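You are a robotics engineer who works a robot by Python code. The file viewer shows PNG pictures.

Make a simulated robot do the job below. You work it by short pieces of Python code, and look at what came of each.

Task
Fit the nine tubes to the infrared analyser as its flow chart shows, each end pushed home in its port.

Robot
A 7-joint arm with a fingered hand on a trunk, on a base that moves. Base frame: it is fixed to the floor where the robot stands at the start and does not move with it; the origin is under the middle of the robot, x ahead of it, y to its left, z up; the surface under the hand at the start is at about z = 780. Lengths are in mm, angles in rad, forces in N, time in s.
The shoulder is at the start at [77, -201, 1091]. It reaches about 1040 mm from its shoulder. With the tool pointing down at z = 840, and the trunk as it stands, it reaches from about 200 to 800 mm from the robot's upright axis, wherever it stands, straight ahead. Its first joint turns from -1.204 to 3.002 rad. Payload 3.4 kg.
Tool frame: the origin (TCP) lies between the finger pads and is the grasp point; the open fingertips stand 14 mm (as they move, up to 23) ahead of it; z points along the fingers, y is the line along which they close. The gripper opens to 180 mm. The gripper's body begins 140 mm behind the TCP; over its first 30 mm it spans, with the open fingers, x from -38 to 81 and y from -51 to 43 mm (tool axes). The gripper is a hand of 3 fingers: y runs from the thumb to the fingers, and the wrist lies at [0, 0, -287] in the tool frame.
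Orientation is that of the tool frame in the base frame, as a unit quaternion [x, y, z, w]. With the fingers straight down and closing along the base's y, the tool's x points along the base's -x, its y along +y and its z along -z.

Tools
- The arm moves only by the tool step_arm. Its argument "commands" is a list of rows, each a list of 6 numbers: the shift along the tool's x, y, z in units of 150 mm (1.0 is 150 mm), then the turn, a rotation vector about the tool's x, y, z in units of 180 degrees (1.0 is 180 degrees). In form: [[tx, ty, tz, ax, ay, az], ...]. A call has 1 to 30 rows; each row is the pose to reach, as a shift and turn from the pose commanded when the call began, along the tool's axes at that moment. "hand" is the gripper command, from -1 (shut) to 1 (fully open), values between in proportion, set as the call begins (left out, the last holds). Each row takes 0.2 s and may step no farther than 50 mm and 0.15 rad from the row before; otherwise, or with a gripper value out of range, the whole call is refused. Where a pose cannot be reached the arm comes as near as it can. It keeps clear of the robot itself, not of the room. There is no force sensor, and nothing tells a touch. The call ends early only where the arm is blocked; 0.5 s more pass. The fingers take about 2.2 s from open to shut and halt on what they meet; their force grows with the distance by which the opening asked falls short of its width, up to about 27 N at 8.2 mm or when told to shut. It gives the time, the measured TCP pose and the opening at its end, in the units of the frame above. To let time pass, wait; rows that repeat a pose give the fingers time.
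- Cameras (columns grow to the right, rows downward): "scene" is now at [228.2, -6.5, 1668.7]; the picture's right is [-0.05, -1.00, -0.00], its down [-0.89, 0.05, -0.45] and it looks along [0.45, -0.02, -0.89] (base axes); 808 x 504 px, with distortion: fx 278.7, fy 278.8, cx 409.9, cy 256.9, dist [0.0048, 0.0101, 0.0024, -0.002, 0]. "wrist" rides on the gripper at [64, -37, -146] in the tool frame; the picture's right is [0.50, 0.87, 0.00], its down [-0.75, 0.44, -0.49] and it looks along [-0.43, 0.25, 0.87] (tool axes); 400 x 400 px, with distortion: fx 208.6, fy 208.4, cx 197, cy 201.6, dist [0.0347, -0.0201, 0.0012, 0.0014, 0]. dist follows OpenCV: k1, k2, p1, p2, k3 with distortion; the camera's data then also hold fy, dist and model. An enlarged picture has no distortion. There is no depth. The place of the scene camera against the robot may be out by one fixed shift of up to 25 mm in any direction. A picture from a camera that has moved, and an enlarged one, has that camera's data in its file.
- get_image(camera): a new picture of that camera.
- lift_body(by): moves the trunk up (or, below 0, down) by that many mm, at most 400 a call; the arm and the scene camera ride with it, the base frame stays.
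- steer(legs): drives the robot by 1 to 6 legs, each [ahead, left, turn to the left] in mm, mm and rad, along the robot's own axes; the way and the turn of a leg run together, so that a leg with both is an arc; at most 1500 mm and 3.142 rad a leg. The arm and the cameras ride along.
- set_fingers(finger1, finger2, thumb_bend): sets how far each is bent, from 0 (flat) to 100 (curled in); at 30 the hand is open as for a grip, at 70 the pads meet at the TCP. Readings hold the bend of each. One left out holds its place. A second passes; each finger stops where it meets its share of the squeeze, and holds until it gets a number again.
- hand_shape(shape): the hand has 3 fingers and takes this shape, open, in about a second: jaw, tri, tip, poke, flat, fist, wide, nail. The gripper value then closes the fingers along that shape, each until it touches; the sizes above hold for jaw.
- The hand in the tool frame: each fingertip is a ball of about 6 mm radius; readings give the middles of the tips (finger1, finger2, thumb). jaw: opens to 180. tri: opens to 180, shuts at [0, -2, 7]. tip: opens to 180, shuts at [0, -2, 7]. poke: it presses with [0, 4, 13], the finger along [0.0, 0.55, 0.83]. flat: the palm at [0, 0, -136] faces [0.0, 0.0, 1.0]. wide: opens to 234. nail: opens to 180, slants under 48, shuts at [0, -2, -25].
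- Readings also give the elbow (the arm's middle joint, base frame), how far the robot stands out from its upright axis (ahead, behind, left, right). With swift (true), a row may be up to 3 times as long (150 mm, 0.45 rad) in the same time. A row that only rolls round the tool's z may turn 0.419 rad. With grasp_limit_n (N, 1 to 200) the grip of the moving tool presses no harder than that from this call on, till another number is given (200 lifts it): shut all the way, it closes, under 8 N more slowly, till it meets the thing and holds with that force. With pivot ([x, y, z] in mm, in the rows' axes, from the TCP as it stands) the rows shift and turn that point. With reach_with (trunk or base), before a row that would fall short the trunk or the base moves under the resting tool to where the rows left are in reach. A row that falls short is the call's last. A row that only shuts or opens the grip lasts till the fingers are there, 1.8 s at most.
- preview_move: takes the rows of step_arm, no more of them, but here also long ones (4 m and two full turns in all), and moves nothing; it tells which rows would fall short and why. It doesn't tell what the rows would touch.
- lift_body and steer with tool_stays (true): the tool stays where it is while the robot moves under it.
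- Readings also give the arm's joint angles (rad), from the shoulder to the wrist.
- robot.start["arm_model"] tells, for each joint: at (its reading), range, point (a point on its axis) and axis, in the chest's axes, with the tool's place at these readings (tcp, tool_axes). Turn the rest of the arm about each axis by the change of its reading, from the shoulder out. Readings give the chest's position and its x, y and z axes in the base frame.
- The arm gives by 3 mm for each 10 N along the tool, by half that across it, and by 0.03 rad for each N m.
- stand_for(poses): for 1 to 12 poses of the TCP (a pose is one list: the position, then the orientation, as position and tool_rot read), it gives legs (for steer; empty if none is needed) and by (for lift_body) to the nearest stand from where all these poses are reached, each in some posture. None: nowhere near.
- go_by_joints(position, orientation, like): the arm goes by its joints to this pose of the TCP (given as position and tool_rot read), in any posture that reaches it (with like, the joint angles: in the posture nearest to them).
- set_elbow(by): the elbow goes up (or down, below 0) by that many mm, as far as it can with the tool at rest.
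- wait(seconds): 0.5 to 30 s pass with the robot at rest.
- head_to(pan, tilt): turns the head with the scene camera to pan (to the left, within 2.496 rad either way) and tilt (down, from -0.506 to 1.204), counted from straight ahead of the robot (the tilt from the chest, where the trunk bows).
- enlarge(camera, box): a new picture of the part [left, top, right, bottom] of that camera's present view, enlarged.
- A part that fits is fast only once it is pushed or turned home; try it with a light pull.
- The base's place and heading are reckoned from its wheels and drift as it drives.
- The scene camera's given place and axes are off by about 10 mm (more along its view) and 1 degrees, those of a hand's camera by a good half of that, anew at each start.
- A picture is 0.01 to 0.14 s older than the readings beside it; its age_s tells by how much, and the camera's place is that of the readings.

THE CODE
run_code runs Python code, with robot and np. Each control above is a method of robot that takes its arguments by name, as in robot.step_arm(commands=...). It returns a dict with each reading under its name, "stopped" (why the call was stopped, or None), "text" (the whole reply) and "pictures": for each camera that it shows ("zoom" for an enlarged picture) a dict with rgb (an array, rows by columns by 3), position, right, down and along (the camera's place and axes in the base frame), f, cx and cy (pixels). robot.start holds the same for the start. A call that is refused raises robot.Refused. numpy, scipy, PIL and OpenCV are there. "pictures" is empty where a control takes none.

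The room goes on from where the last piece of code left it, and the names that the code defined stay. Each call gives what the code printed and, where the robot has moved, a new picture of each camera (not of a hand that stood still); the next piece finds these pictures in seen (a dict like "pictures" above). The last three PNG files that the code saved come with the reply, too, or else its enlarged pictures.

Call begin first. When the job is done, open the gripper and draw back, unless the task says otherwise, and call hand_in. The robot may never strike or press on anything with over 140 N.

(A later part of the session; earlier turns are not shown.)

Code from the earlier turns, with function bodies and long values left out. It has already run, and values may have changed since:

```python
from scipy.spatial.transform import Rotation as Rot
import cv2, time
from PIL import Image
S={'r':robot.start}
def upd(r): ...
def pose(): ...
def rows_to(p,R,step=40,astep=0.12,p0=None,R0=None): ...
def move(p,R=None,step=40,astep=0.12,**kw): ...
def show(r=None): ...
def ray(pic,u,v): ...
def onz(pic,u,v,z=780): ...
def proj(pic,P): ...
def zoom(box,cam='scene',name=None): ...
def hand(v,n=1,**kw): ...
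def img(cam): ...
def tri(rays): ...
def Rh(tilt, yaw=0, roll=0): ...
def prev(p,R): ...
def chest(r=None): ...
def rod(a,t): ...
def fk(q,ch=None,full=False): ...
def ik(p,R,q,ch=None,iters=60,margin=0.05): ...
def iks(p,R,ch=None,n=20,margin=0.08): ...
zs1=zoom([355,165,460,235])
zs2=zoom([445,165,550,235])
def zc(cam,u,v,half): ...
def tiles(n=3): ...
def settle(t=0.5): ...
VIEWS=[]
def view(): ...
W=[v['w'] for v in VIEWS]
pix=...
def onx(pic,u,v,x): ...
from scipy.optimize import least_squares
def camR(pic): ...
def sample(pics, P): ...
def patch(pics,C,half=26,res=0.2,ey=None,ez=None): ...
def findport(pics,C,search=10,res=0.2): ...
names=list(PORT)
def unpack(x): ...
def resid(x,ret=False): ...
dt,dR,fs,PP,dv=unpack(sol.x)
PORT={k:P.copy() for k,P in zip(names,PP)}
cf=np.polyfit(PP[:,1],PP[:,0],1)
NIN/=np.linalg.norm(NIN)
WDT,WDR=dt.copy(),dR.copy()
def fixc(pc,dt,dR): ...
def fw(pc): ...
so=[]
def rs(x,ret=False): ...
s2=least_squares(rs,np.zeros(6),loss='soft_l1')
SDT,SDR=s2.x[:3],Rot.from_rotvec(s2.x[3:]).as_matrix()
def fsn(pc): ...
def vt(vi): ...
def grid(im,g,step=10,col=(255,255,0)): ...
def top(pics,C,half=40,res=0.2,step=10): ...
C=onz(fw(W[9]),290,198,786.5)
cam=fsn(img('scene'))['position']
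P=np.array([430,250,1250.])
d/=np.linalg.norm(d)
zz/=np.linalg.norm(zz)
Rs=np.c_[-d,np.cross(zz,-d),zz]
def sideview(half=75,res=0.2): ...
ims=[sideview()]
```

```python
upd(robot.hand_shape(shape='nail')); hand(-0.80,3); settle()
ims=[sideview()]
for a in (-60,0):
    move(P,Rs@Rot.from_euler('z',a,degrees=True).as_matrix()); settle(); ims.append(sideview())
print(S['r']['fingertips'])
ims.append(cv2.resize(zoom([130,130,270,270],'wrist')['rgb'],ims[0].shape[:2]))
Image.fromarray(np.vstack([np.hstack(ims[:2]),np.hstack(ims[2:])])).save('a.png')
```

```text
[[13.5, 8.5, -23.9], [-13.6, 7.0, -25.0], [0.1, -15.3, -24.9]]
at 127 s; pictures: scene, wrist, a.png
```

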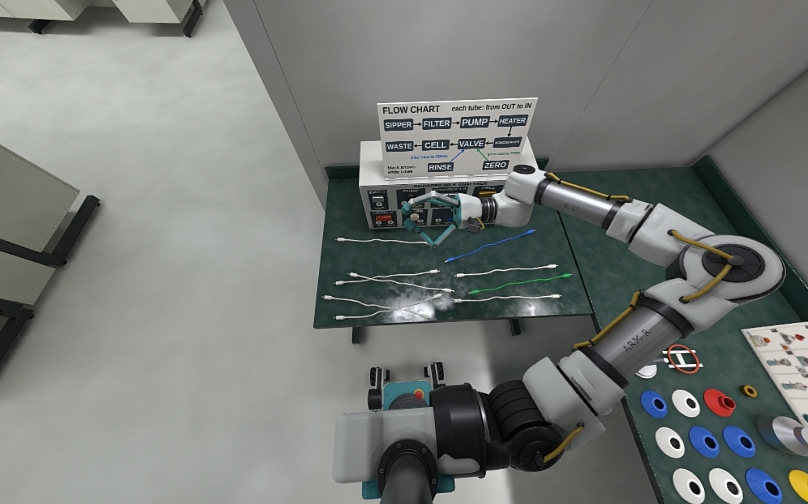

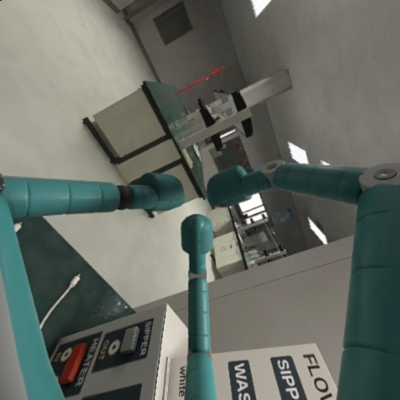

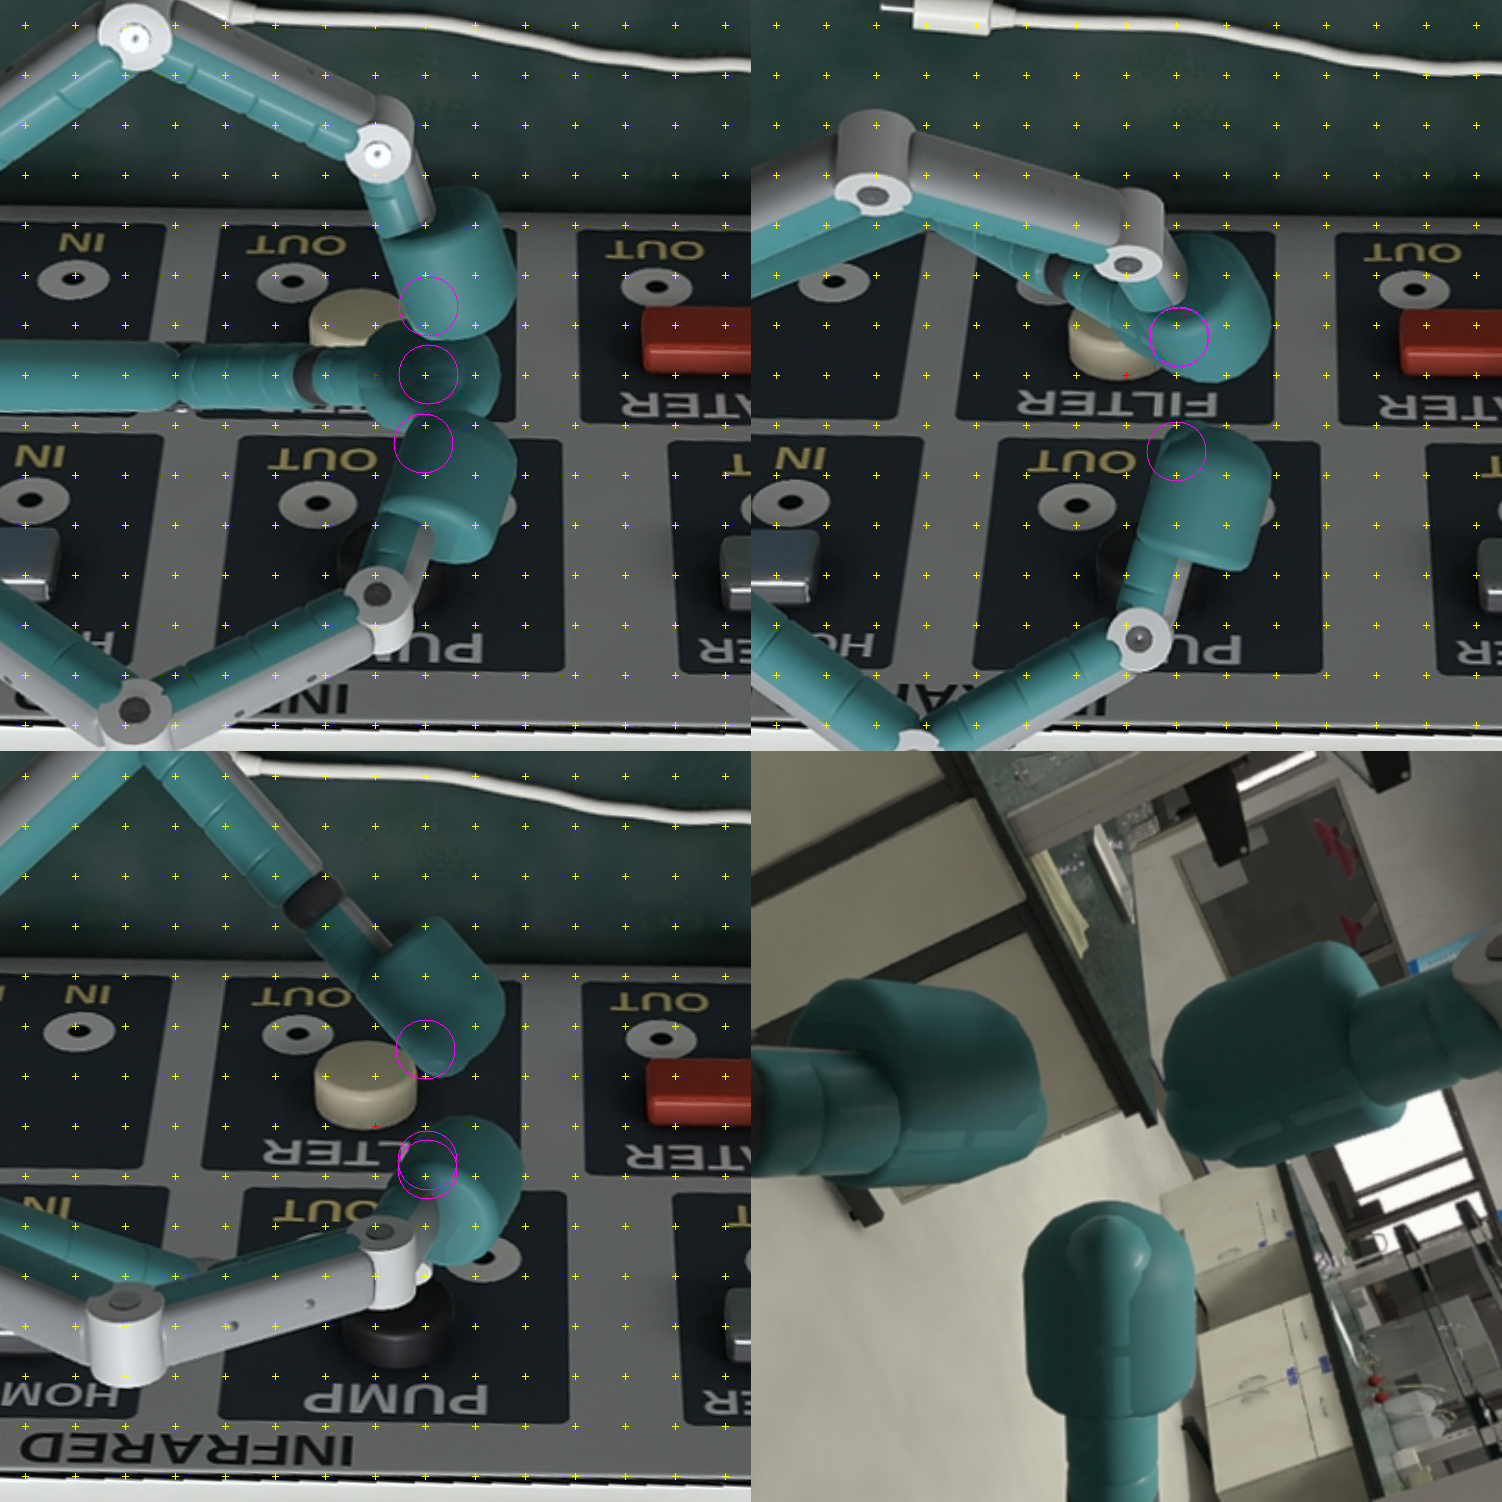

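```python
upd(robot.hand_shape(shape='jaw'))
def fingers(f=None,t=None,f2=None):
    kw={}
    if f is not None: kw['finger1']=float(f); kw['finger2']=float(f if f2 is None else f2)
    if t is not None: kw['thumb_bend']=float(t)
    return upd(robot.set_fingers(**kw))
fingers(40,100); settle(1.5); fingers(66); settle(1); print(S['r']['bend'],S['r']['fingertips'])
ims=[sideview()]
move(P,Rs@Rot.from_euler('z',-90,degrees=True).as_matrix()); settle(); ims.append(sideview())
Image.fromarray(np.hstack(ims)).save('a.png')
```

```text
[66.0, 66.0, 100.0] [[13.1, 8.0, 6.7], [-13.1, 7.8, 7.2], [0.0, 53.8, -37.6]]
at 137 s; pictures: scene, wrist, a.png
```

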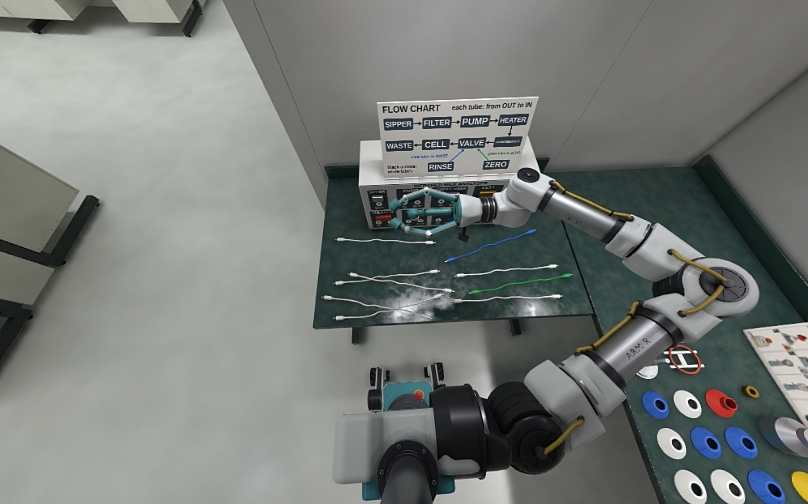

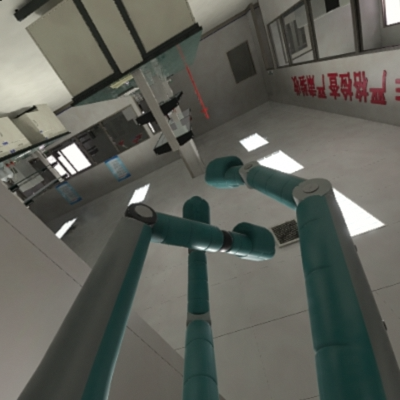

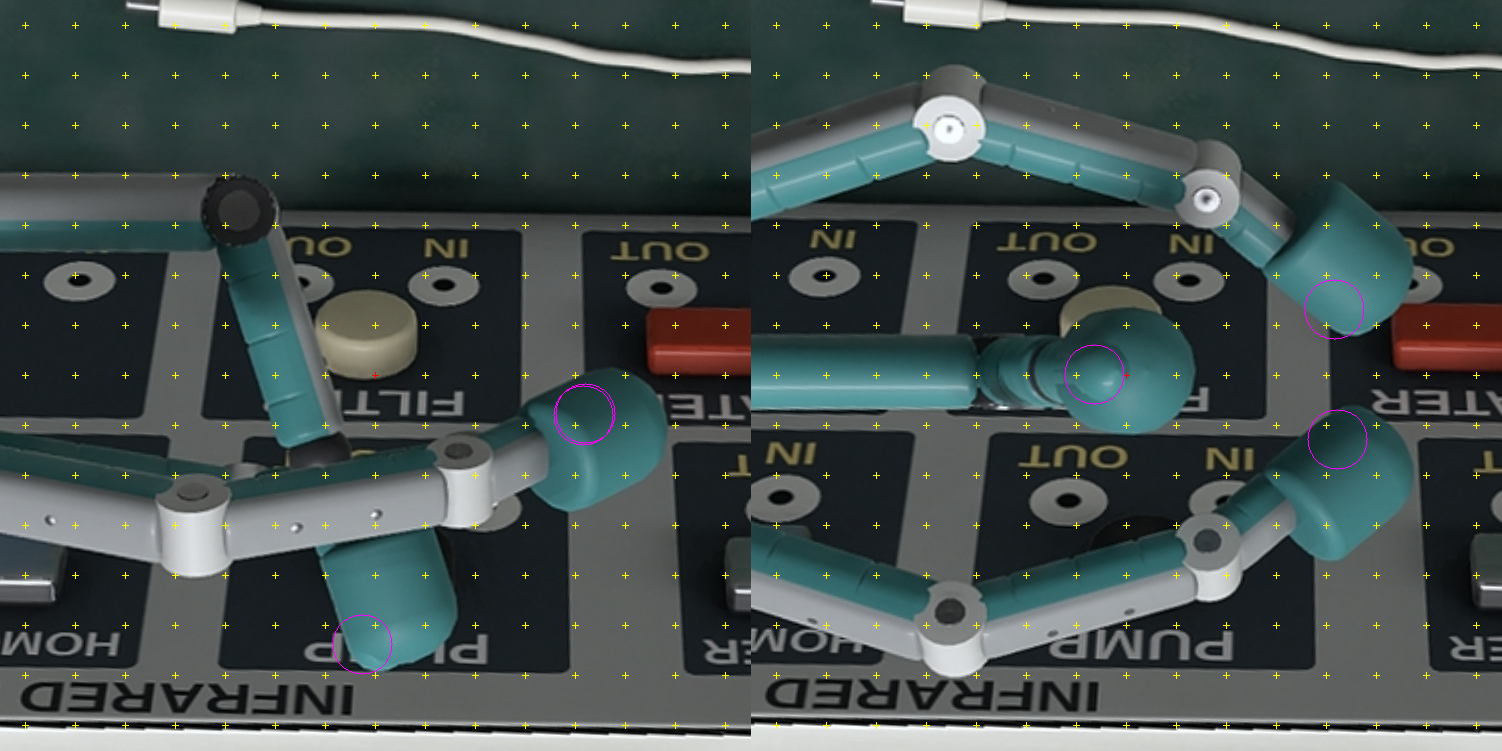

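```python
def safe_move(p,R=None,step=40,astep=0.12,**kw):
    if R is None: R=pose()[1]
    rows=rows_to(p,R,step,astep)
    txt=robot.preview_move(commands=rows if len(rows)<=30 else rows_to(p,R,step*2,astep*2))['text']
    if 'every row' not in txt: raise RuntimeError(txt)
    r=move(p,R,step,astep,**kw)
    if r.get('stopped'): raise RuntimeError('stopped: '+str(r['stopped']))
    if r['elbow'][2]<1020: print('low elbow',r['elbow'])
    return r
def table_tiles():
    s=fsn(img('scene')); out=[]
    for x in (590,390):
        for y in (450,130,-230):
            uv=proj(s,[x,y,787]); out.append(fsn(zc('scene',uv[0],uv[1],42)))
    return out+[fsn(zoom([250,100,650,350]))]
def table_map(name='a.png',res=0.7,z=787,marks=()):
    tl=table_tiles(); S['tl']=tl
    xs=np.arange(760,260,-res);ys=np.arange(620,-460,-res)
    Pw=np.zeros((len(xs),len(ys),3));Pw[...,0]=xs[:,None];Pw[...,1]=ys[None,:];Pw[...,2]=z
    im,ok=sample(tl,Pw); im=np.ascontiguousarray(im.astype(np.uint8))
    for x in range(300,760,50):
        j=int((760-x)/res); cv2.putText(im,str(x),(0,j+4),0,0.45,(255,255,0),1)
        for y in range(-450,620,50):
            i=int((620-y)/res); cv2.drawMarker(im,(i,j),(255,255,0),cv2.MARKER_CROSS,7,1)
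            if x==300: cv2.putText(im,str(y),(i-15,len(xs)-5),0,0.45,(255,255,0),1)
    Image.fromarray(im).save(name); return im
def m2w(i,j,res=0.7): return np.array([760-j*res,620-i*res,787.])
safe_move([430,-330,1080],Rh(35,30)); settle(); show(); _=table_map()
```

```text
Traceback (most recent call last):
  File "code24", line 29, in <module>
    safe_move([430,-330,1080],Rh(35,30)); settle(); show(); _=table_map()
    ~~~~~~~~~^^^^^^^^^^^^^^^^^^^^^^^^^^^
  File "code24", line 6, in safe_move
    if 'every row' not in txt: raise RuntimeError(txt)
                               ^^^^^^^^^^^^^^^^^^^^^^^
RuntimeError: would fall short: row 4, 5, 6, 7, 8, 9, 10, 11, 12, 13, 14, 15, 16, 17, 18, 19 (row 4: joint 3, 5 at its end (1 is at the shoulder); short by 25.0 mm and 0.087 rad; another posture of the arm reaches the last pose; with reach_with the robot looks for a place from which the rows are in reach)
fingertips at the last pose, as now bent (base frame): [[433.0, -343.0, 1071.0], [421.0, -320.0, 1072.0], [372.0, -363.0, 1082.0]]
at 137 s; pictures: scene, wrist
```

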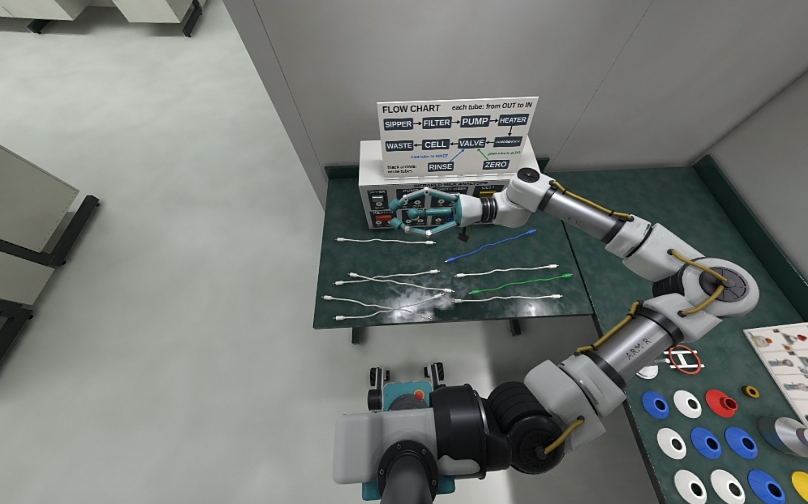

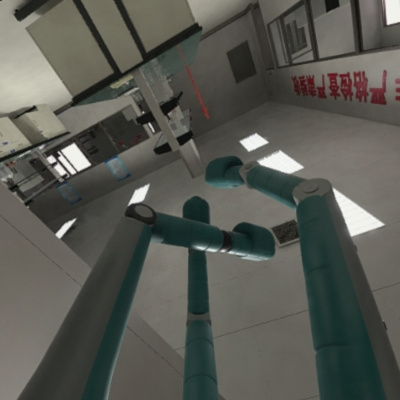

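```python
QN=np.array([1.65,1.1,-2.1,2.1,0.2,-1.3,-1.4])
for Pp,yaw in [([430,-330,1080],30),([450,50,800],90),([450,50,800],120),([450,130,800],-90),([450,-350,800],-90),([600,500,800],90),([350,550,800],90),([650,-200,840],0),([650,330,960],0),([450,200,800],-130),([450,200,800],150)]:
    q,ok=ik(Pp,Rh(35,yaw),QN); print(Pp,yaw,ok,q,fk(q,full=True)[2][3])
def goj(p,R,like=None):
    q,ok=ik(p,R,QN if like is None else like)
    r=upd(robot.go_by_joints(position=[float(a) for a in p],orientation=[float(a) for a in Rot.from_matrix(R).as_quat()],like=[float(a) for a in q])); return r
safe_move([400,100,1200]); 
goj([400,-50,1120],Rh(35,20)); show()
```

```text
[430, -330, 1080] 30 True [-0.23  2.49 -0.92  1.72  0.63  0.86 -2.03] [  71.4  -197.18 1518.5 ]
[450, 50, 800] 90 False [ 1.67  1.09 -2.52  2.09  0.6  -0.19 -2.95] [ 174.47 -275.09 1229.72]
[450, 50, 800] 120 True [ 1.69  0.8  -2.47  1.3  -0.51  1.06 -2.2 ] [ 261.06 -205.8  1242.92]
[450, 130, 800] -90 True [ 1.35  0.33 -1.83  1.78  1.22 -1.91 -0.05] [ 337.34  -40.02 1139.51]
[450, -350, 800] -90 True [ 1.4   1.2  -1.95  1.74  0.88 -1.43 -0.79] [ 137.53 -291.42 1196.7 ]
[600, 500, 800] 90 True [ 1.53 -0.11 -2.49  0.76 -0.08  0.69 -1.47] [ 356.28  117.3  1191.44]
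[350, 550, 800] 90 True [ 1.76 -0.09 -2.45  1.8   0.44 -0.17 -1.84] [ 359.21  111.55 1277.13]
[650, -200, 840] 0 True [ 1.74  1.11 -2.3   1.65  0.95 -0.5  -2.14] [ 169.45 -278.26 1246.46]
[650, 330, 960] 0 True [ 1.63  0.25 -1.83  1.71  0.93 -1.3  -1.52] [ 358.42  -11.15 1246.26]
[450, 200, 800] -130 True [ 1.41  0.11 -1.82  1.31  1.66 -1.84  0.36] [ 355.31   43.5  1160.65]
[450, 200, 800] 150 True [ 1.66  0.34 -2.49  1.11 -0.45  1.22 -2.4 ] [ 348.34  -53.27 1237.77]
t 144.8
position [400.4, -50.2, 1119.5]
tool_rot [0.782, -0.547, 0.172, -0.245]
grip_width 51.0
bend [66.0, 66.0, 100.0]
fingertips [[13.1, 8.0, 6.7], [-12.7, 6.8, 7.3], [0.0, 53.8, -37.6]]
joint angles [1.691, 1.637, -1.342, 2.225, -1.538, 1.243, 0.265]
elbow [-18.3, -323.7, 1273.5]
robot x, y, heading [-52.3, 261.6, -0.001]
trunk travel left (down, up) [-354.0, 188.0]
at 145 s; pictures: scene, wrist
```

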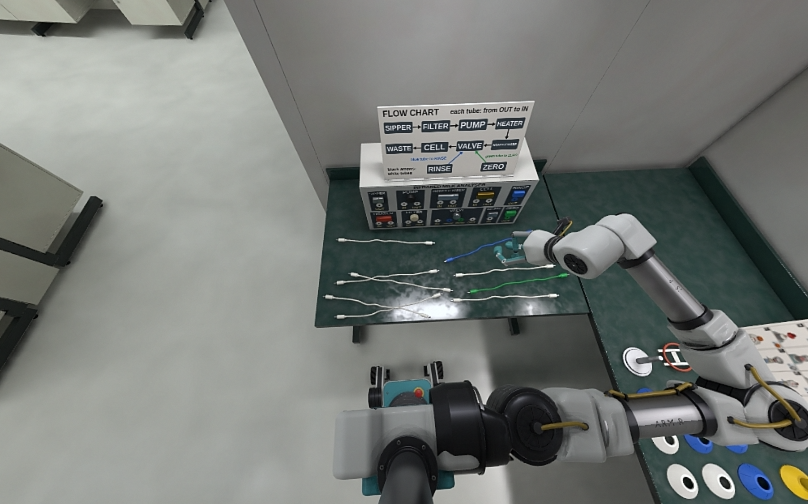

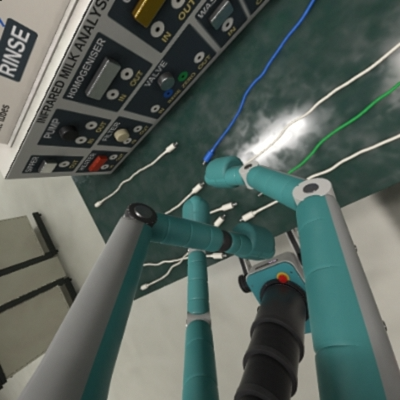

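```python
settle(); _=table_map()
QA=np.array([1.5,1.0,-1.8,2.0,1.2,-1.0,-1.5]);QB=np.array([1.5,1.0,-1.8,2.0,-1.9,1.0,1.0])
def ik_el(p,R,q,elz=1150,ch=None):
    q,ok=ik(p,R,q,ch)
    for it in range(25):
        pp,RR,pts,axs=fk(q,ch,True); J=np.vstack([np.cross(axs,pp-pts).T/300,axs.T]); nvec=np.linalg.svd(J)[2][-1]
        dz=(fk(q+nvec*0.01,ch,True)[2][3,2]-pts[3,2])/0.01
        e=elz-pts[3,2]
        if abs(e)<5 or abs(dz)<5: break
        q2,ok2=ik(p,R,q+nvec*np.clip(e/dz,-0.25,0.25),ch)
        if not ok2 and ok: break
        q,ok=q2,ok2
    return q,ok
for Pp,yaw in [([450,50,800],90),([450,50,800],120),([450,130,800],-90),([450,-350,800],-90),([600,500,800],90),([650,-200,840],0),([650,-200,960],0),([650,50,960],0),([650,330,840],0),([650,330,960],0),([450,200,800],-130)]:
    for Q in (QA,QB):
        q,ok=ik_el(Pp,Rh(35,yaw),Q); print(Pp,yaw,ok,q,fk(q,full=True)[2][3].round())
```

```text
[450, 50, 800] 90 False [ 1.62  1.06 -2.52  2.02  0.58 -0.12 -2.95] [ 176. -272. 1241.]
[450, 50, 800] 90 True [ 1.01  1.08 -1.46  1.46 -1.13  0.99 -1.49] [ 149. -269. 1150.]
[450, 50, 800] 120 True [ 1.17  0.88 -1.6   1.17 -1.08  1.34 -1.98] [ 219. -220. 1151.]
[450, 50, 800] 120 True [ 1.17  0.88 -1.59  1.17 -1.08  1.34 -1.98] [ 218. -220. 1150.]
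[450, 130, 800] -90 True [ 1.31  0.31 -1.86  1.73  1.19 -1.87 -0.07] [ 331.  -34. 1150.]
[450, 130, 800] -90 True [ 1.3   0.29 -1.7   1.36 -2.07  1.87  2.69] [ 334.  -23. 1150.]
[450, -350, 800] -90 True [ 0.9   1.16 -1.36  1.67  0.73 -1.53 -0.91] [ 116. -284. 1150.]
[450, -350, 800] -90 True [ 0.88  1.14 -1.06  1.4  -2.43  1.53  1.86] [ 123. -281. 1150.]
[600, 500, 800] 90 True [ 1.34 -0.09 -2.09  0.54 -0.6   0.84 -1.34] [ 337.  119. 1150.]
[600, 500, 800] 90 True [ 1.33 -0.09 -2.07  0.54 -0.62  0.84 -1.34] [ 337.  119. 1149.]
[650, -200, 840] 0 True [ 0.94  1.12 -1.24  1.6   0.9  -0.8  -2.48] [ 134. -276. 1150.]
[650, -200, 840] 0 True [ 0.94  1.09 -1.07  1.25 -1.91  0.79  0.15] [ 143. -272. 1150.]
[650, -200, 960] 0 True [ 0.87  1.11 -0.84  1.72  0.98 -1.13 -2.61] [ 129. -279. 1150.]
[650, -200, 960] 0 True [ 0.88  1.08 -0.66  1.37 -2.01  1.14  0.12] [ 139. -274. 1149.]
[650, 50, 960] 0 True [ 1.15  0.84 -1.28  1.93  0.74 -1.32 -2.05] [ 230. -209. 1150.]
[650, 50, 960] 0 True [ 1.13  0.81 -1.01  1.64 -2.27  1.33  0.71] [ 236. -203. 1150.]
[650, 330, 840] 0 True [ 1.32  0.22 -1.82  1.53  0.66 -1.22 -1.54] [ 339.    3. 1151.]
[650, 330, 840] 0 True [ 1.29  0.2  -1.51  1.27 -2.42  1.22  1.2 ] [ 340.   11. 1150.]
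[650, 330, 960] 0 True [ 1.29  0.23 -1.48  1.65  0.67 -1.51 -1.75] [ 338.   -3. 1151.]
[650, 330, 960] 0 True [ 1.26  0.21 -1.17  1.4  -2.49  1.51  1.02] [ 339.    5. 1150.]
[450, 200, 800] -130 True [ 1.31  0.1  -1.75  1.24  1.55 -1.88  0.32] [ 342.   49. 1150.]
code11:31: RuntimeWarning: divide by zero encountered in scalar divide
  dq*=min(1,0.4/np.abs(dq).max())
[450, 200, 800] -130 False [ 1.23  0.02 -1.5   0.71 -1.95  1.96  2.95] [ 334.   78. 1127.]
at 145 s; pictures: scene, wrist, a.png
```

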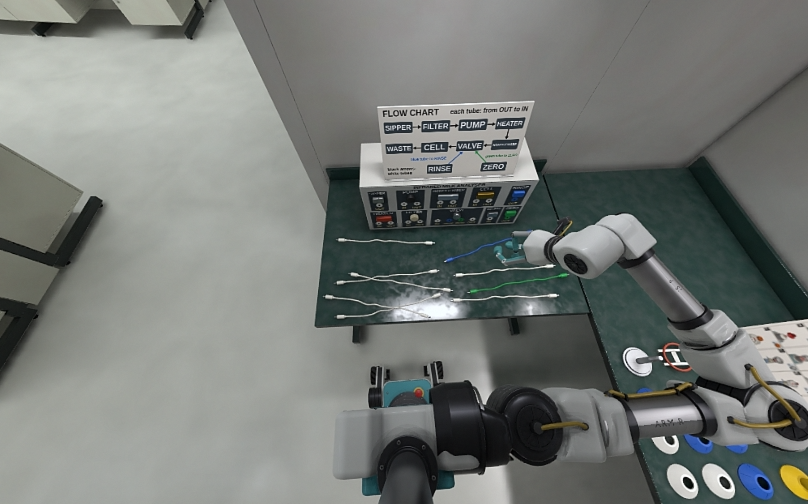

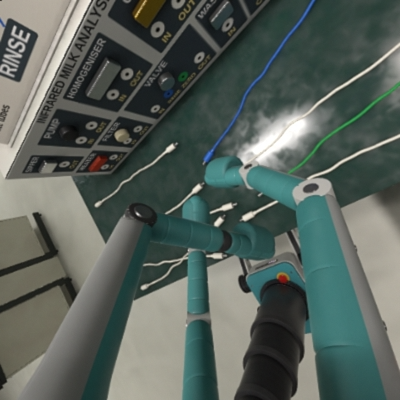

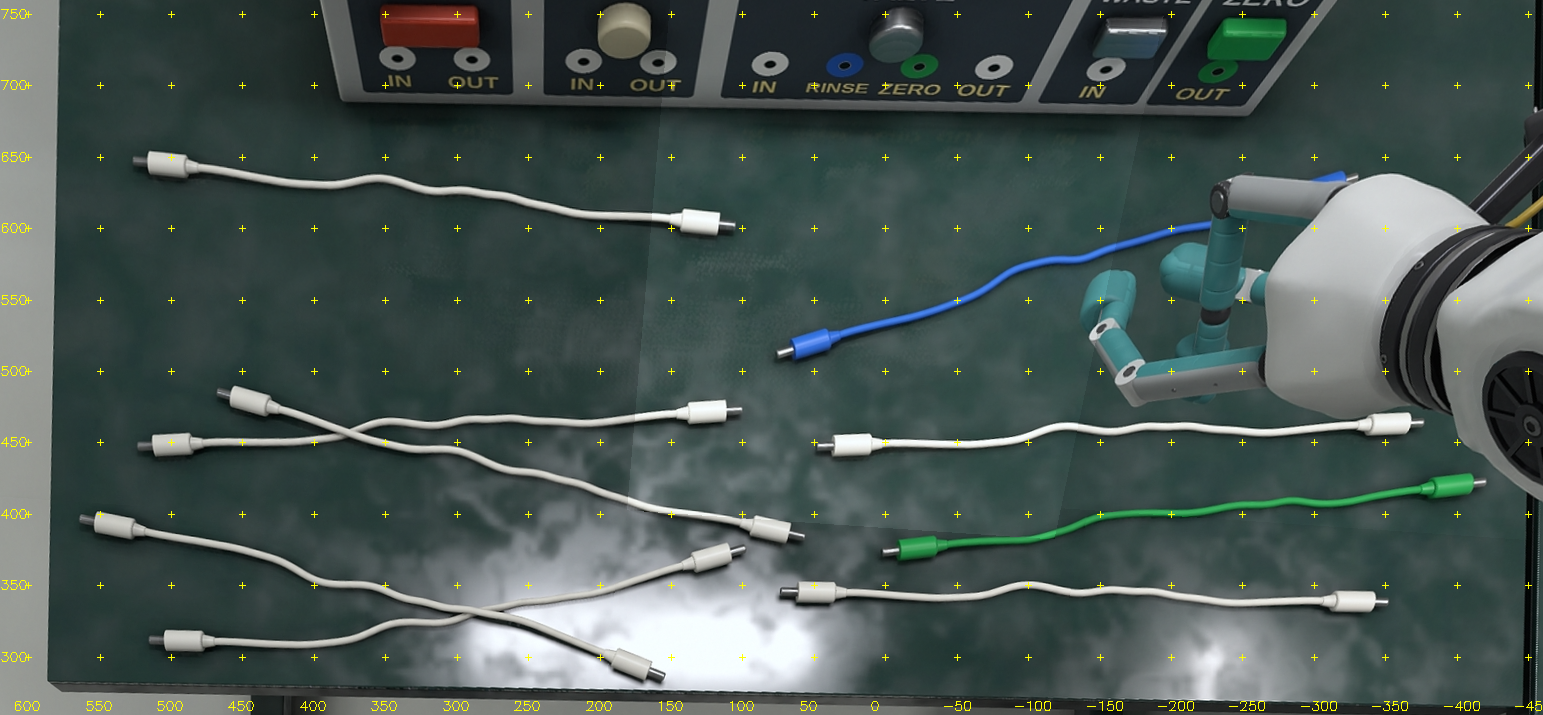

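```python
TH=35
def hv(yaw): return np.array([np.cos(np.radians(yaw)),np.sin(np.radians(yaw)),0])
SPH=np.array([0,10.3,10.5])   # middle between the two fingertip domes, tool frame
def grasp_pose(F,yaw,back=19,h=792.8,th=None):
    R=Rh(TH if th is None else th,yaw); c=np.array(F,float)-hv(yaw)*back; c[2]=h
    return c-R@SPH,R
def plug_pts(F,a,c,n=8):
    # silhouette points and their outward normals (3D) of the plug seen from c
    a=a/np.linalg.norm(a); out=[]
    def seg(s0,s1,r0,r1,n,tag):
        for s,r in zip(np.linspace(s0,s1,n),np.linspace(r0,r1,n)):
            X=F+a*s; v=c-X; v=v-a*(v@a); D=np.linalg.norm(v); v/=D; u=np.cross(a,v); k=r/D
            for sg in (1,-1):
                nn=v*k+sg*u*np.sqrt(1-k*k); out.append((X+r*nn,nn,tag))
    seg(-24.5,-1.5,7,7,14,0); seg(2.5,9.5,2.75,2.75,6,1); seg(-33,-29,3.05,3.7,3,2)
    v=c-F; va=v@a; v=v-a*va; v/=np.linalg.norm(v); u=np.cross(a,v)
    for s,r,sg,tag,nn in ((0,6.8,1,3,9),(10.9,2.4,1,4,5),(-26,6.2,-1,5,9)):
        side=-1 if ((c-F-a*s)@a)*sg>0 else 1
        for t in np.linspace(-1.15,1.15,nn):
            rad=side*v*np.cos(t)+u*np.sin(t)
            if tag in(3,5) and abs(np.sin(t))<0.5 and side==-1: continue
            tan=np.cross(a,rad); X=F+a*s+r*rad; nrm=np.cross(tan,X-c); nrm/=np.linalg.norm(nrm)
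            if nrm@a*sg<0: nrm=-nrm
            out.append((X,nrm,tag))
    return np.array([o[0] for o in out]),np.array([o[1] for o in out]),np.array([o[2] for o in out])
def pj(pc,X):
    Y=(np.atleast_2d(X)-pc['position'])@np.c_[pc['right'],pc['down'],pc['along']]; return Y[:,:2]/Y[:,2:]*pc['f']+[pc['cx'],pc['cy']]
def overlay(pc,F,a,scale=1,col=(255,0,0)):
    im=cv2.resize(pc['rgb'],None,fx=scale,fy=scale,interpolation=cv2.INTER_CUBIC); X,N,tg=plug_pts(F,a,pc['position'])
    for u,v in pj(pc,X): cv2.circle(im,(int(round((u+.5)*scale-.5)),int(round((v+.5)*scale-.5))),1,col,-1)
    return im
def wz(X,half=34):
    w=fw(img('wrist')); uv=proj(w,X); return fw(zc('wrist',uv[0],uv[1],half))
def sz(X):
    w=fsn(img('scene')); uv=proj(w,X); return fsn(zc('scene',uv[0],uv[1],42))
Fb=m2w(793,349); yawb=np.degrees(np.arctan2(*(m2w(778,354)-m2w(832,338))[[1,0]])); print(Fb,yawb)
pg,Rg=grasp_pose(Fb,yawb)
safe_move(pg+[0,0,120],Rg); fingers(63.5); safe_move(pg+[0,0,35],Rg); settle(); show()
z=wz(Fb-hv(yawb)*8,40); Image.fromarray(overlay(z,Fb,hv(yawb),2)).save('a.png')
```

```text
[515.7  64.9 787. ] 106.5043613817549
t 151.3
position [522.0, 51.7, 841.5]
tool_rot [0.943, 0.139, -0.042, -0.299]
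grip_width 49.6
bend [63.0, 63.0, 100.0]
fingertips [[19.4, 10.7, 7.3], [-19.0, 11.0, 6.6], [0.0, 53.8, -37.6]]
joint angles [1.265, 0.862, -1.611, 1.103, -1.002, 1.293, -1.815]
elbow [236.1, -210.0, 1171.0]
robot x, y, heading [-52.3, 261.6, -0.001]
trunk travel left (down, up) [-371.0, 172.0]
at 151 s; pictures: scene, wrist, a.png
```

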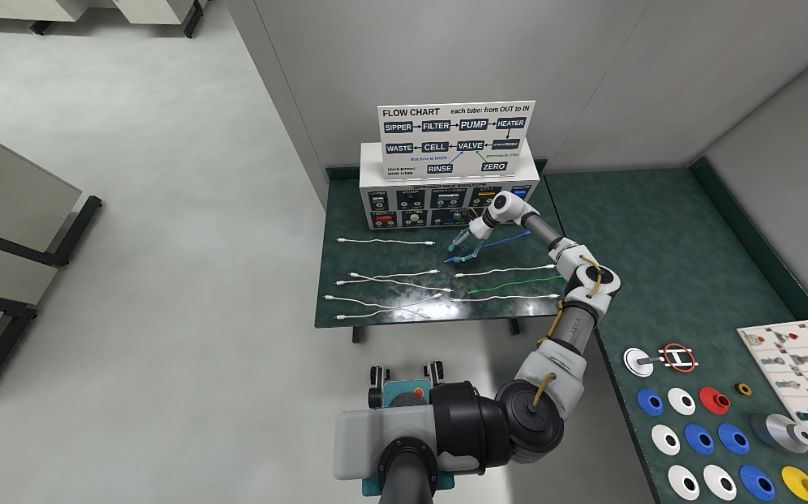

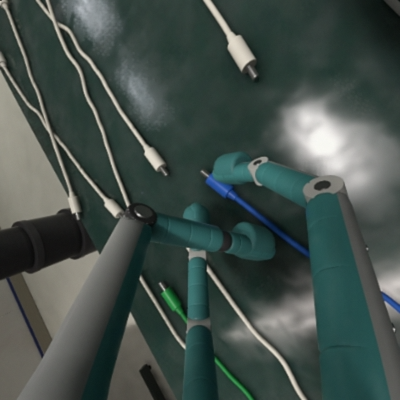

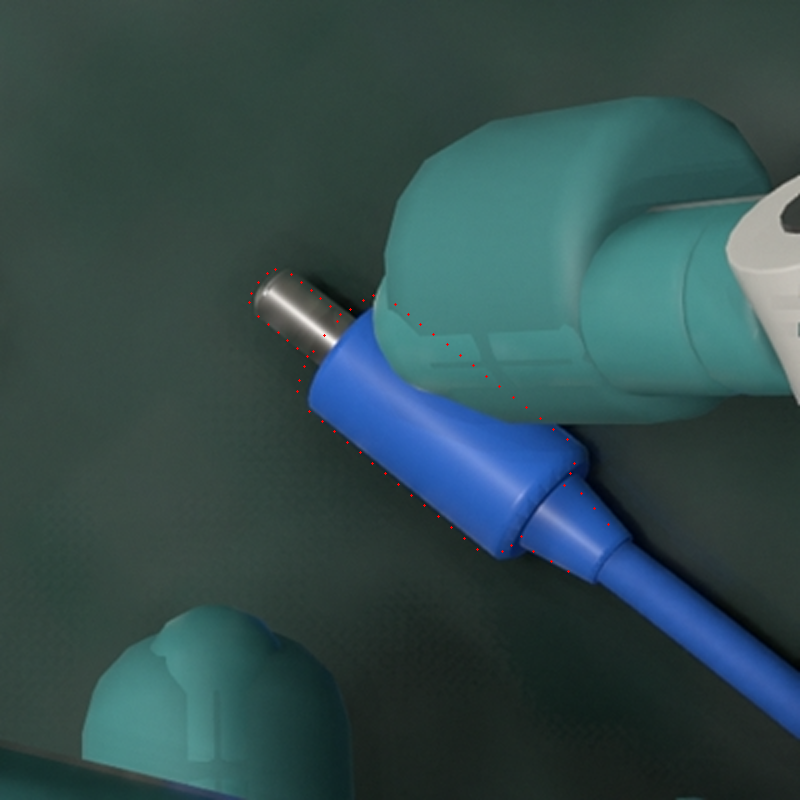

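```python
from scipy.ndimage import map_coordinates, gaussian_filter
def is_teal(c):
    r,g,b=c[...,0],c[...,1],c[...,2]
    return (g>r*1.35)&(b>r*1.3)&(b<g*1.12)&(b>g*0.8)
def edges(pc,F,a,rng_mm):
    if 'sm' not in pc: pc['sm']=gaussian_filter(pc['rgb'].astype(np.float32),(0.8,0.8,0))
    X,N,tg=plug_pts(F,a,pc['position']); uv=pj(pc,X); n=pj(pc,X+N*0.1)-uv; ppm=np.linalg.norm(n,axis=1)/0.1; n/=np.linalg.norm(n,axis=1)[:,None]
    K=max(3,int(rng_mm*np.median(ppm)*2)); t=np.arange(-K-4,K+5)*0.5; tn=np.c_[-n[:,1],n[:,0]]
    prof=0
    for o in(-1.5,0,1.5):
        Pn=uv[:,None,:]+t[None,:,None]*n[:,None,:]+o*tn[:,None,:]
        prof=prof+np.stack([map_coordinates(pc['sm'][...,c],[Pn[...,1],Pn[...,0]],order=1,mode='nearest') for c in range(3)],-1)/3
    g=np.linalg.norm(prof[:,2:]-prof[:,:-2],axis=-1)[:,3:-3]; tt=t[4:-4]
    ins=prof[:,:-8]; outs=prof[:,8:]
    g=g*~is_teal(ins)
    g=np.minimum(g,25+0.2*g)*np.exp(-0.5*(tt/(K*0.5)/1.0)**2)
    k=g.argmax(1); gm=g.max(1); i=np.arange(len(k)); km=np.clip(k,1,len(tt)-2)
    a0,a1,a2=g[i,km-1],g[i,km],g[i,km+1]; sub=np.clip(0.5*(a0-a2)/(a0-2*a1+a2-1e-6),-1,1)
    off=tt[km]+0.5*sub
    h,w=pc['rgb'].shape[:2]
    inner=uv-n*ppm[:,None]*1.2; ci=np.stack([map_coordinates(pc['sm'][...,c],[inner[:,1],inner[:,0]],order=1,mode='nearest') for c in range(3)],-1)
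    ok=(gm>5)&(k>0)&(k<len(tt)-1)&(uv[:,0]>2)&(uv[:,0]<w-3)&(uv[:,1]>2)&(uv[:,1]<h-3)&~is_teal(ci)
    return uv+n*off[:,None],n,ppm,ok,tg
def a_of(yaw,pit): return np.array([np.cos(yaw)*np.cos(pit),np.sin(yaw)*np.cos(pit),np.sin(pit)])
def fit_plug(pics,F,a,prior,ranges=(3,2,1.2,0.8,0.6),wts=None):
    x=np.r_[F,np.arctan2(a[1],a[0]),np.arcsin(a[2]/np.linalg.norm(a))]
    wts=wts or [1]*len(pics)
    for rg in ranges:
        a=a_of(*x[3:]);E=[edges(pc,x[:3],a,rg) for pc in pics]
        def res(y,ret=False):
            out=[]
            for pc,(e,n,ppm,ok,tg),w in zip(pics,E,wts):
                X,_,tg2=plug_pts(y[:3],a_of(*y[3:]),pc['position'])
                if len(X)!=len(e): out.append(np.ones(ok.sum())*5); continue
                r=(((pj(pc,X)-e)*n).sum(1)/ppm)[ok]; out.append(r if ret else np.sign(r)*np.sqrt(np.log1p((r/(0.15+0.12*rg))**2))*w*2)
            return out if ret else np.r_[np.concatenate(out),prior(y[:3],a_of(*y[3:]))]
        x=least_squares(res,x,x_scale=[1,1,1,.05,.05],max_nfev=15).x
    rr=res(x,True)
    return x[:3],a_of(*x[3:]),[(int((np.abs(r)<0.35).sum()),len(r)) for r in rr]
tab_prior=lambda F,a:np.array([(F[2]-787)/0.3,a[2]/0.02])
def yaw_of(a): return np.degrees(np.arctan2(a[1],a[0]))
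t0=time.time();F,a,qq=fit_plug([z],Fb,hv(yawb),tab_prior); print(F,yaw_of(a),a,qq,time.time()-t0)
i1=overlay(z,F,a,1.5)
Fb,yawb=F,yaw_of(a)
pg,Rg=grasp_pose(Fb,yawb); fingers(64)
safe_move(pg+[0,0,8],Rg,step=15); settle(); print(S['r']['position'],S['r']['fingertips'])
for dz in (4,2,1,0,-1,-2):
    safe_move(pg+[0,0,dz],Rg); settle(); r=S['r']; print(dz,np.array(r['position'])-pg,r['bend'],r['fingertips'])
    if dz==4: za=fw(zoom([160,140,260,240],'wrist'))
zb=fw(zoom([160,140,260,240],'wrist'))
Image.fromarray(np.hstack([i1,overlay(za,F,a,1.5),overlay(zb,F,a,1.5)])).save('a.png')
```

```text
[516.67  63.69 787.73] 106.11504012723626 [-0.28  0.96  0.04] [(50, 51)] 0.8645098209381104
[520.3, 46.9, 815.7] [[17.1, 10.1, 7.0], [-17.2, 10.0, 6.9], [0.0, 53.8, -37.6]]
4 [ 1.62 -0.96  4.99] [64.0, 64.0, 100.0] [[17.1, 10.1, 7.0], [-17.2, 10.0, 6.9], [0.0, 53.8, -37.6]]
2 [-0.28  0.74  1.49] [64.0, 64.0, 100.0] [[17.1, 10.1, 7.0], [-17.2, 10.0, 6.9], [0.0, 53.8, -37.6]]
1 [-0.68  0.04  1.99] [64.0, 64.0, 100.0] [[17.1, 10.1, 7.0], [-17.2, 10.0, 6.9], [0.0, 53.8, -37.6]]
0 [ 0.92 -1.56 -1.31] [64.0, 64.0, 100.0] [[17.1, 10.1, 7.0], [-17.2, 10.0, 6.9], [0.0, 53.8, -37.6]]
-1 [-0.58  0.44 -0.81] [64.0, 64.0, 100.0] [[17.1, 10.1, 7.0], [-17.2, 10.0, 6.9], [0.0, 53.8, -37.6]]
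-2 [-0.38  0.54 -1.31] [64.0, 64.0, 100.0] [[17.1, 10.1, 7.0], [-17.2, 10.0, 6.9], [0.0, 53.8, -37.6]]
at 160 s; pictures: scene, wrist, a.png
```

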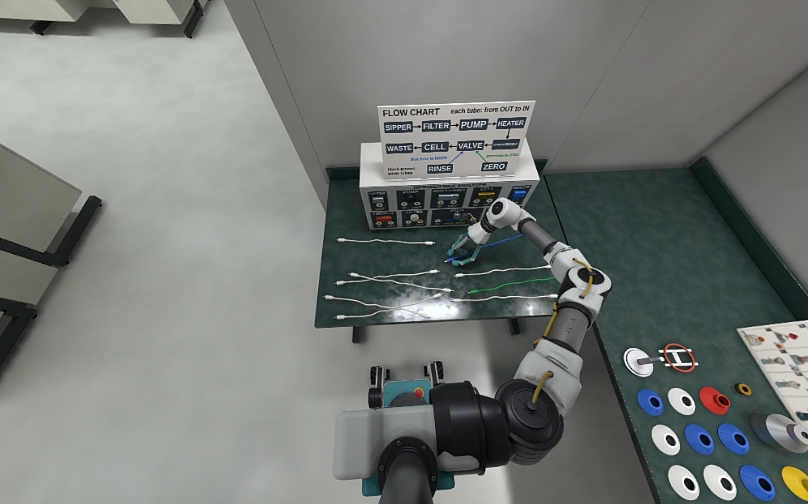

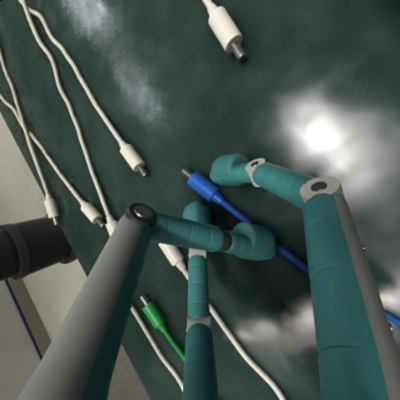

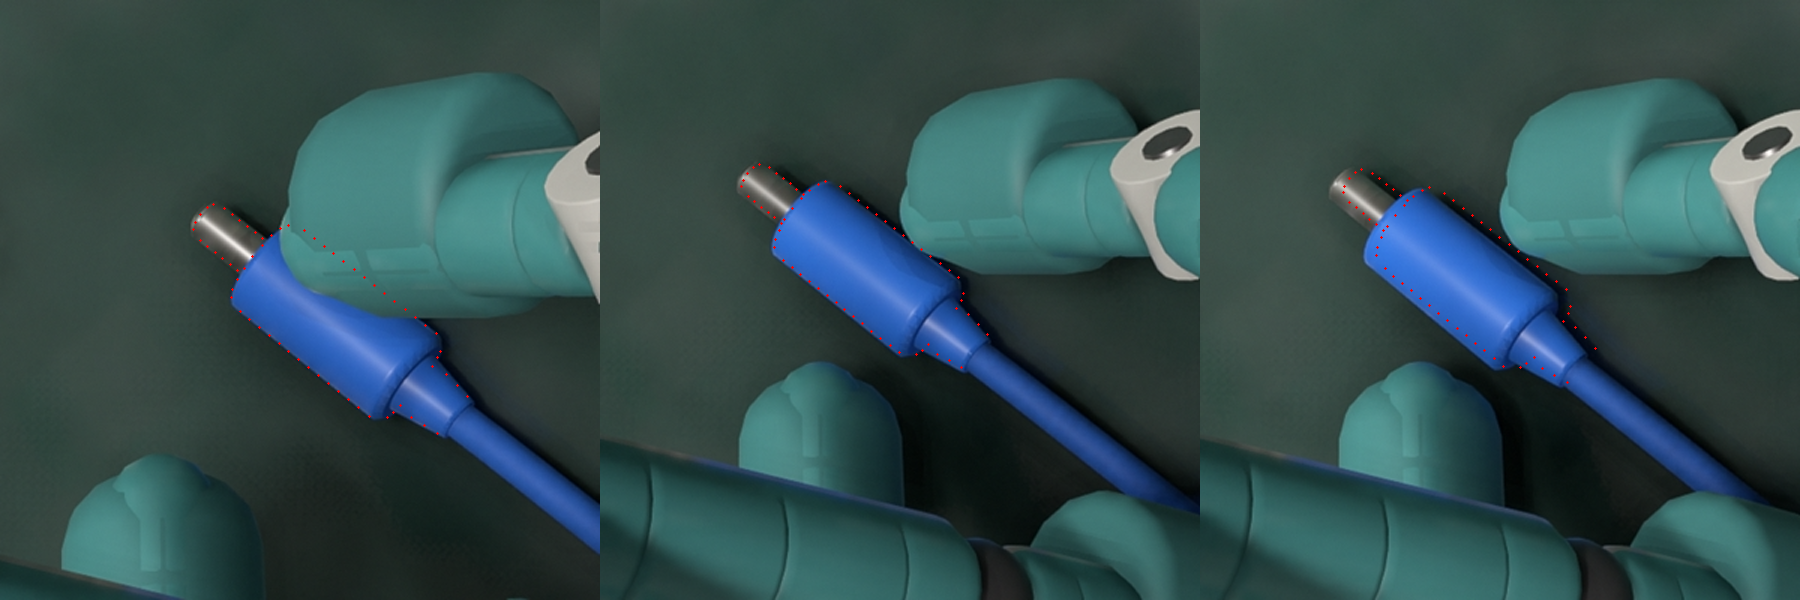

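```python
EST={}
def est_reset(): EST['p'],EST['R']=pose()
def est_update(g=0.35):
    p,R=pose(); e=p-EST['p']; rv=Rot.from_matrix(R@EST['R'].T).as_rotvec()
    if np.linalg.norm(e)>4 or np.linalg.norm(rv)>0.03: g=max(g,0.9) if g>0 else 0
    EST['p']=EST['p']+g*e; EST['R']=Rot.from_rotvec(g*rv).as_matrix()@EST['R']
def path_rows(wps,step=40,astep=0.12):
    p0,R0=EST['p'],EST['R'];pa,Ra=p0,R0;out=[]
    for w in wps:
        p,R=np.array(w[0],float),(Ra if w[1] is None else w[1]); st=w[2] if len(w)>2 else step
        rv=Rot.from_matrix(Ra.T@R).as_rotvec(); n=int(max(1,np.ceil(np.linalg.norm(p-pa)/st),np.ceil(np.linalg.norm(rv)/astep)))
        for k in range(1,n+1): out.append((pa+(p-pa)*k/n,Ra@Rot.from_rotvec(rv*k/n).as_matrix()))
        pa,Ra=p,R
    return out
def to_rows(ps):
    p0,R0=EST['p'],EST['R']
    return [[float(v) for v in np.r_[R0.T@(p-p0)/150,Rot.from_matrix(R0.T@R).as_rotvec()/np.pi]] for p,R in ps]
def check(wps):
    ps=path_rows(wps,50,0.15)
    if len(ps)>30: ps=[ps[i] for i in np.unique(np.linspace(0,len(ps)-1,30).round().astype(int))]
    txt=robot.preview_move(commands=to_rows(ps))['text']; return txt.split('\n')[0]
def go(wps,step=40,astep=0.12,g=0.35,chk=True,**kw):
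    if chk:
        txt=check(wps)
        if 'every row' not in txt: raise RuntimeError(txt)
    ps=path_rows(wps,step,astep)
    for i in range(0,len(ps),30):
        r=upd(robot.step_arm(commands=to_rows(ps[i:i+30]),**kw)); EST['p'],EST['R']=ps[i:i+30][-1]
        if r.get('stopped'): est_reset(); raise RuntimeError('stopped: '+str(r['stopped']))
    est_update(g)
    if r['elbow'][2]<1020: print('low elbow',r['elbow'])
    return r
def rel(d,step=40,g=0,**kw): return go([(EST['p']+np.array(d,float),None)],step=step,g=g,chk=False,**kw)
est_reset()
def shift(a,b,box):
    l,t,r,bb=box; m=cv2.matchTemplate(b['rgb'][max(0,t-25):bb+25,max(0,l-25):r+25],a['rgb'][t:bb,l:r],cv2.TM_CCOEFF_NORMED); _,s,_,(i,j)=cv2.minMaxLoc(m)
    def sp(u): return 0.5*(u[0]-u[2])/(u[0]-2*u[1]+u[2]) if len(u)==3 else 0
    return np.array([i+sp(m[j,max(0,i-1):i+2])-min(25,l),j+sp(m[max(0,j-1):j+2,i])-min(25,t)])
rel([0,0,5]); settle(); z0=zoom([160,140,260,240],'wrist')
for k in range(7):
    rel([0,0,-1]); settle(); z=zoom([160,140,260,240],'wrist')
    print(k,EST['p'][2].round(1),S['r']['position'],S['r']['fingertips'][:2],'plug',shift(z0,z,(85,110,160,190)),'f1',shift(z0,z,(215,60,330,150)),'f2',shift(z0,z,(90,255,200,300)))
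```

```text
0 810.0 [522.6, 48.9, 810.2] [[17.1, 10.1, 7.0], [-17.2, 10.0, 6.9]] plug [-3.37  1.87] f1 [ 0.02 -0.  ] f2 [0.01 0.05]
1 809.0 [521.7, 47.4, 810.1] [[17.1, 10.1, 7.0], [-17.2, 10.0, 6.9]] plug [-7.11 -1.24] f1 [ 0.01 -0.02] f2 [0.01 0.06]
2 808.0 [521.6, 48.3, 807.7] [[17.1, 10.1, 7.0], [-17.2, 10.0, 6.9]] plug [-8.07 -2.96] f1 [ 0.02 -0.  ] f2 [0.01 0.08]
3 807.0 [521.2, 49.0, 806.7] [[17.1, 10.1, 7.0], [-17.2, 10.0, 6.9]] plug [-11.97  -1.59] f1 [0.02 0.  ] f2 [-0.    0.09]
4 806.0 [520.8, 49.1, 805.6] [[17.1, 10.1, 7.0], [-17.2, 10.0, 6.9]] plug [-14.07  -0.28] f1 [0.03 0.01] f2 [0.03 0.11]
5 805.0 [520.8, 47.0, 804.8] [[17.1, 10.1, 7.0], [-17.2, 10.0, 6.9]] plug [-18.13  -1.03] f1 [ 0.02 -0.  ] f2 [0.03 0.15]
6 804.0 [521.2, 48.9, 803.8] [[17.1, 10.1, 7.0], [-17.2, 10.0, 6.9]] plug [-19.04  -1.26] f1 [0.02 0.01] f2 [0.01 0.17]
at 168 s; pictures: scene, wrist, 368_zoom.png, 371_zoom.png, 374_zoom.png
```

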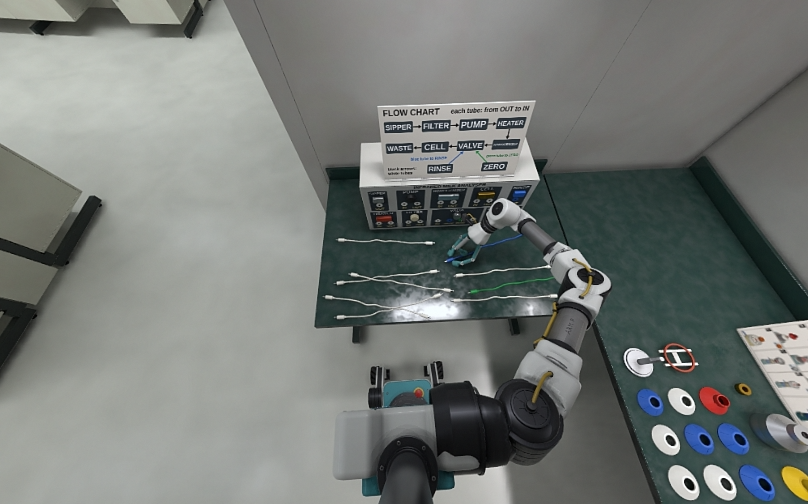

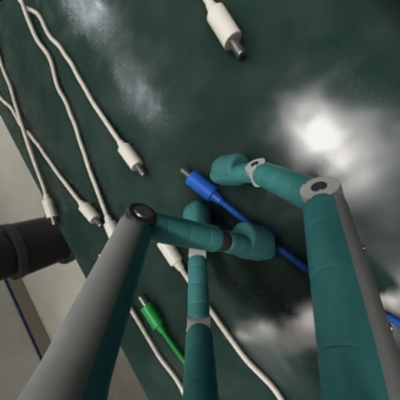

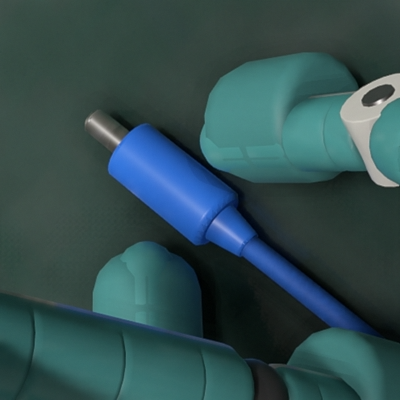

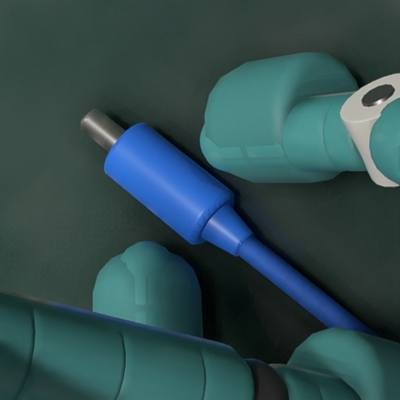

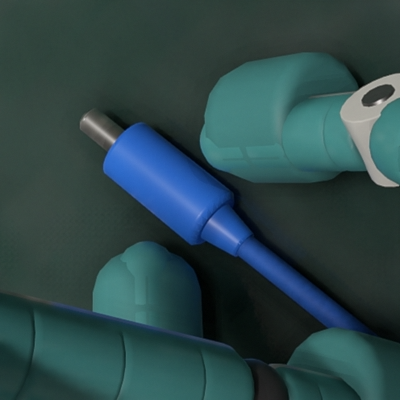

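```python
for k in range(8):
    rel([0,0,-1]); settle(); zp=z; z=zoom([160,140,260,240],'wrist')
    s1,s2_=shift(z0,z,(215,60,330,150)),shift(z0,z,(90,255,200,300))
    print(k,EST['p'][2].round(1),S['r']['position'],S['r']['fingertips'][:2],'plug',shift(zp,z,(70,100,150,190)),'f1',s1,'f2',s2_)
    if max(np.abs(s1).max(),np.abs(s2_).max())>1.5: break
Image.fromarray(np.hstack([cv2.resize(z['rgb'],(507,507)),sz(Fb)['rgb']])).save('a.png')
```

```text
0 803.0 [521.1, 47.2, 804.4] [[17.1, 10.1, 7.0], [-17.2, 10.0, 6.9]] plug [-2.63  0.7 ] f1 [0.02 0.  ] f2 [0.  0.2]
1 802.0 [521.6, 48.8, 801.5] [[17.1, 10.1, 7.0], [-17.2, 10.0, 6.9]] plug [-4.09  1.37] f1 [0.03 0.01] f2 [-0.01  0.25]
2 801.0 [521.3, 48.3, 801.6] [[17.1, 10.1, 7.0], [-17.2, 10.0, 6.9]] plug [-1.26  0.99] f1 [0.04 0.02] f2 [0.01 0.28]
3 800.0 [521.6, 47.2, 800.5] [[17.1, 10.1, 7.0], [-17.2, 10.0, 6.9]] plug [-3.94 -2.95] f1 [0.03 0.03] f2 [-0.01  0.3 ]
4 799.0 [520.9, 46.0, 799.4] [[17.1, 10.1, 7.0], [-17.2, 10.0, 6.9]] plug [-4.3  -3.84] f1 [-2.24 -0.96] f2 [-1.07 -0.76]
at 173 s; pictures: scene, wrist, a.png
```

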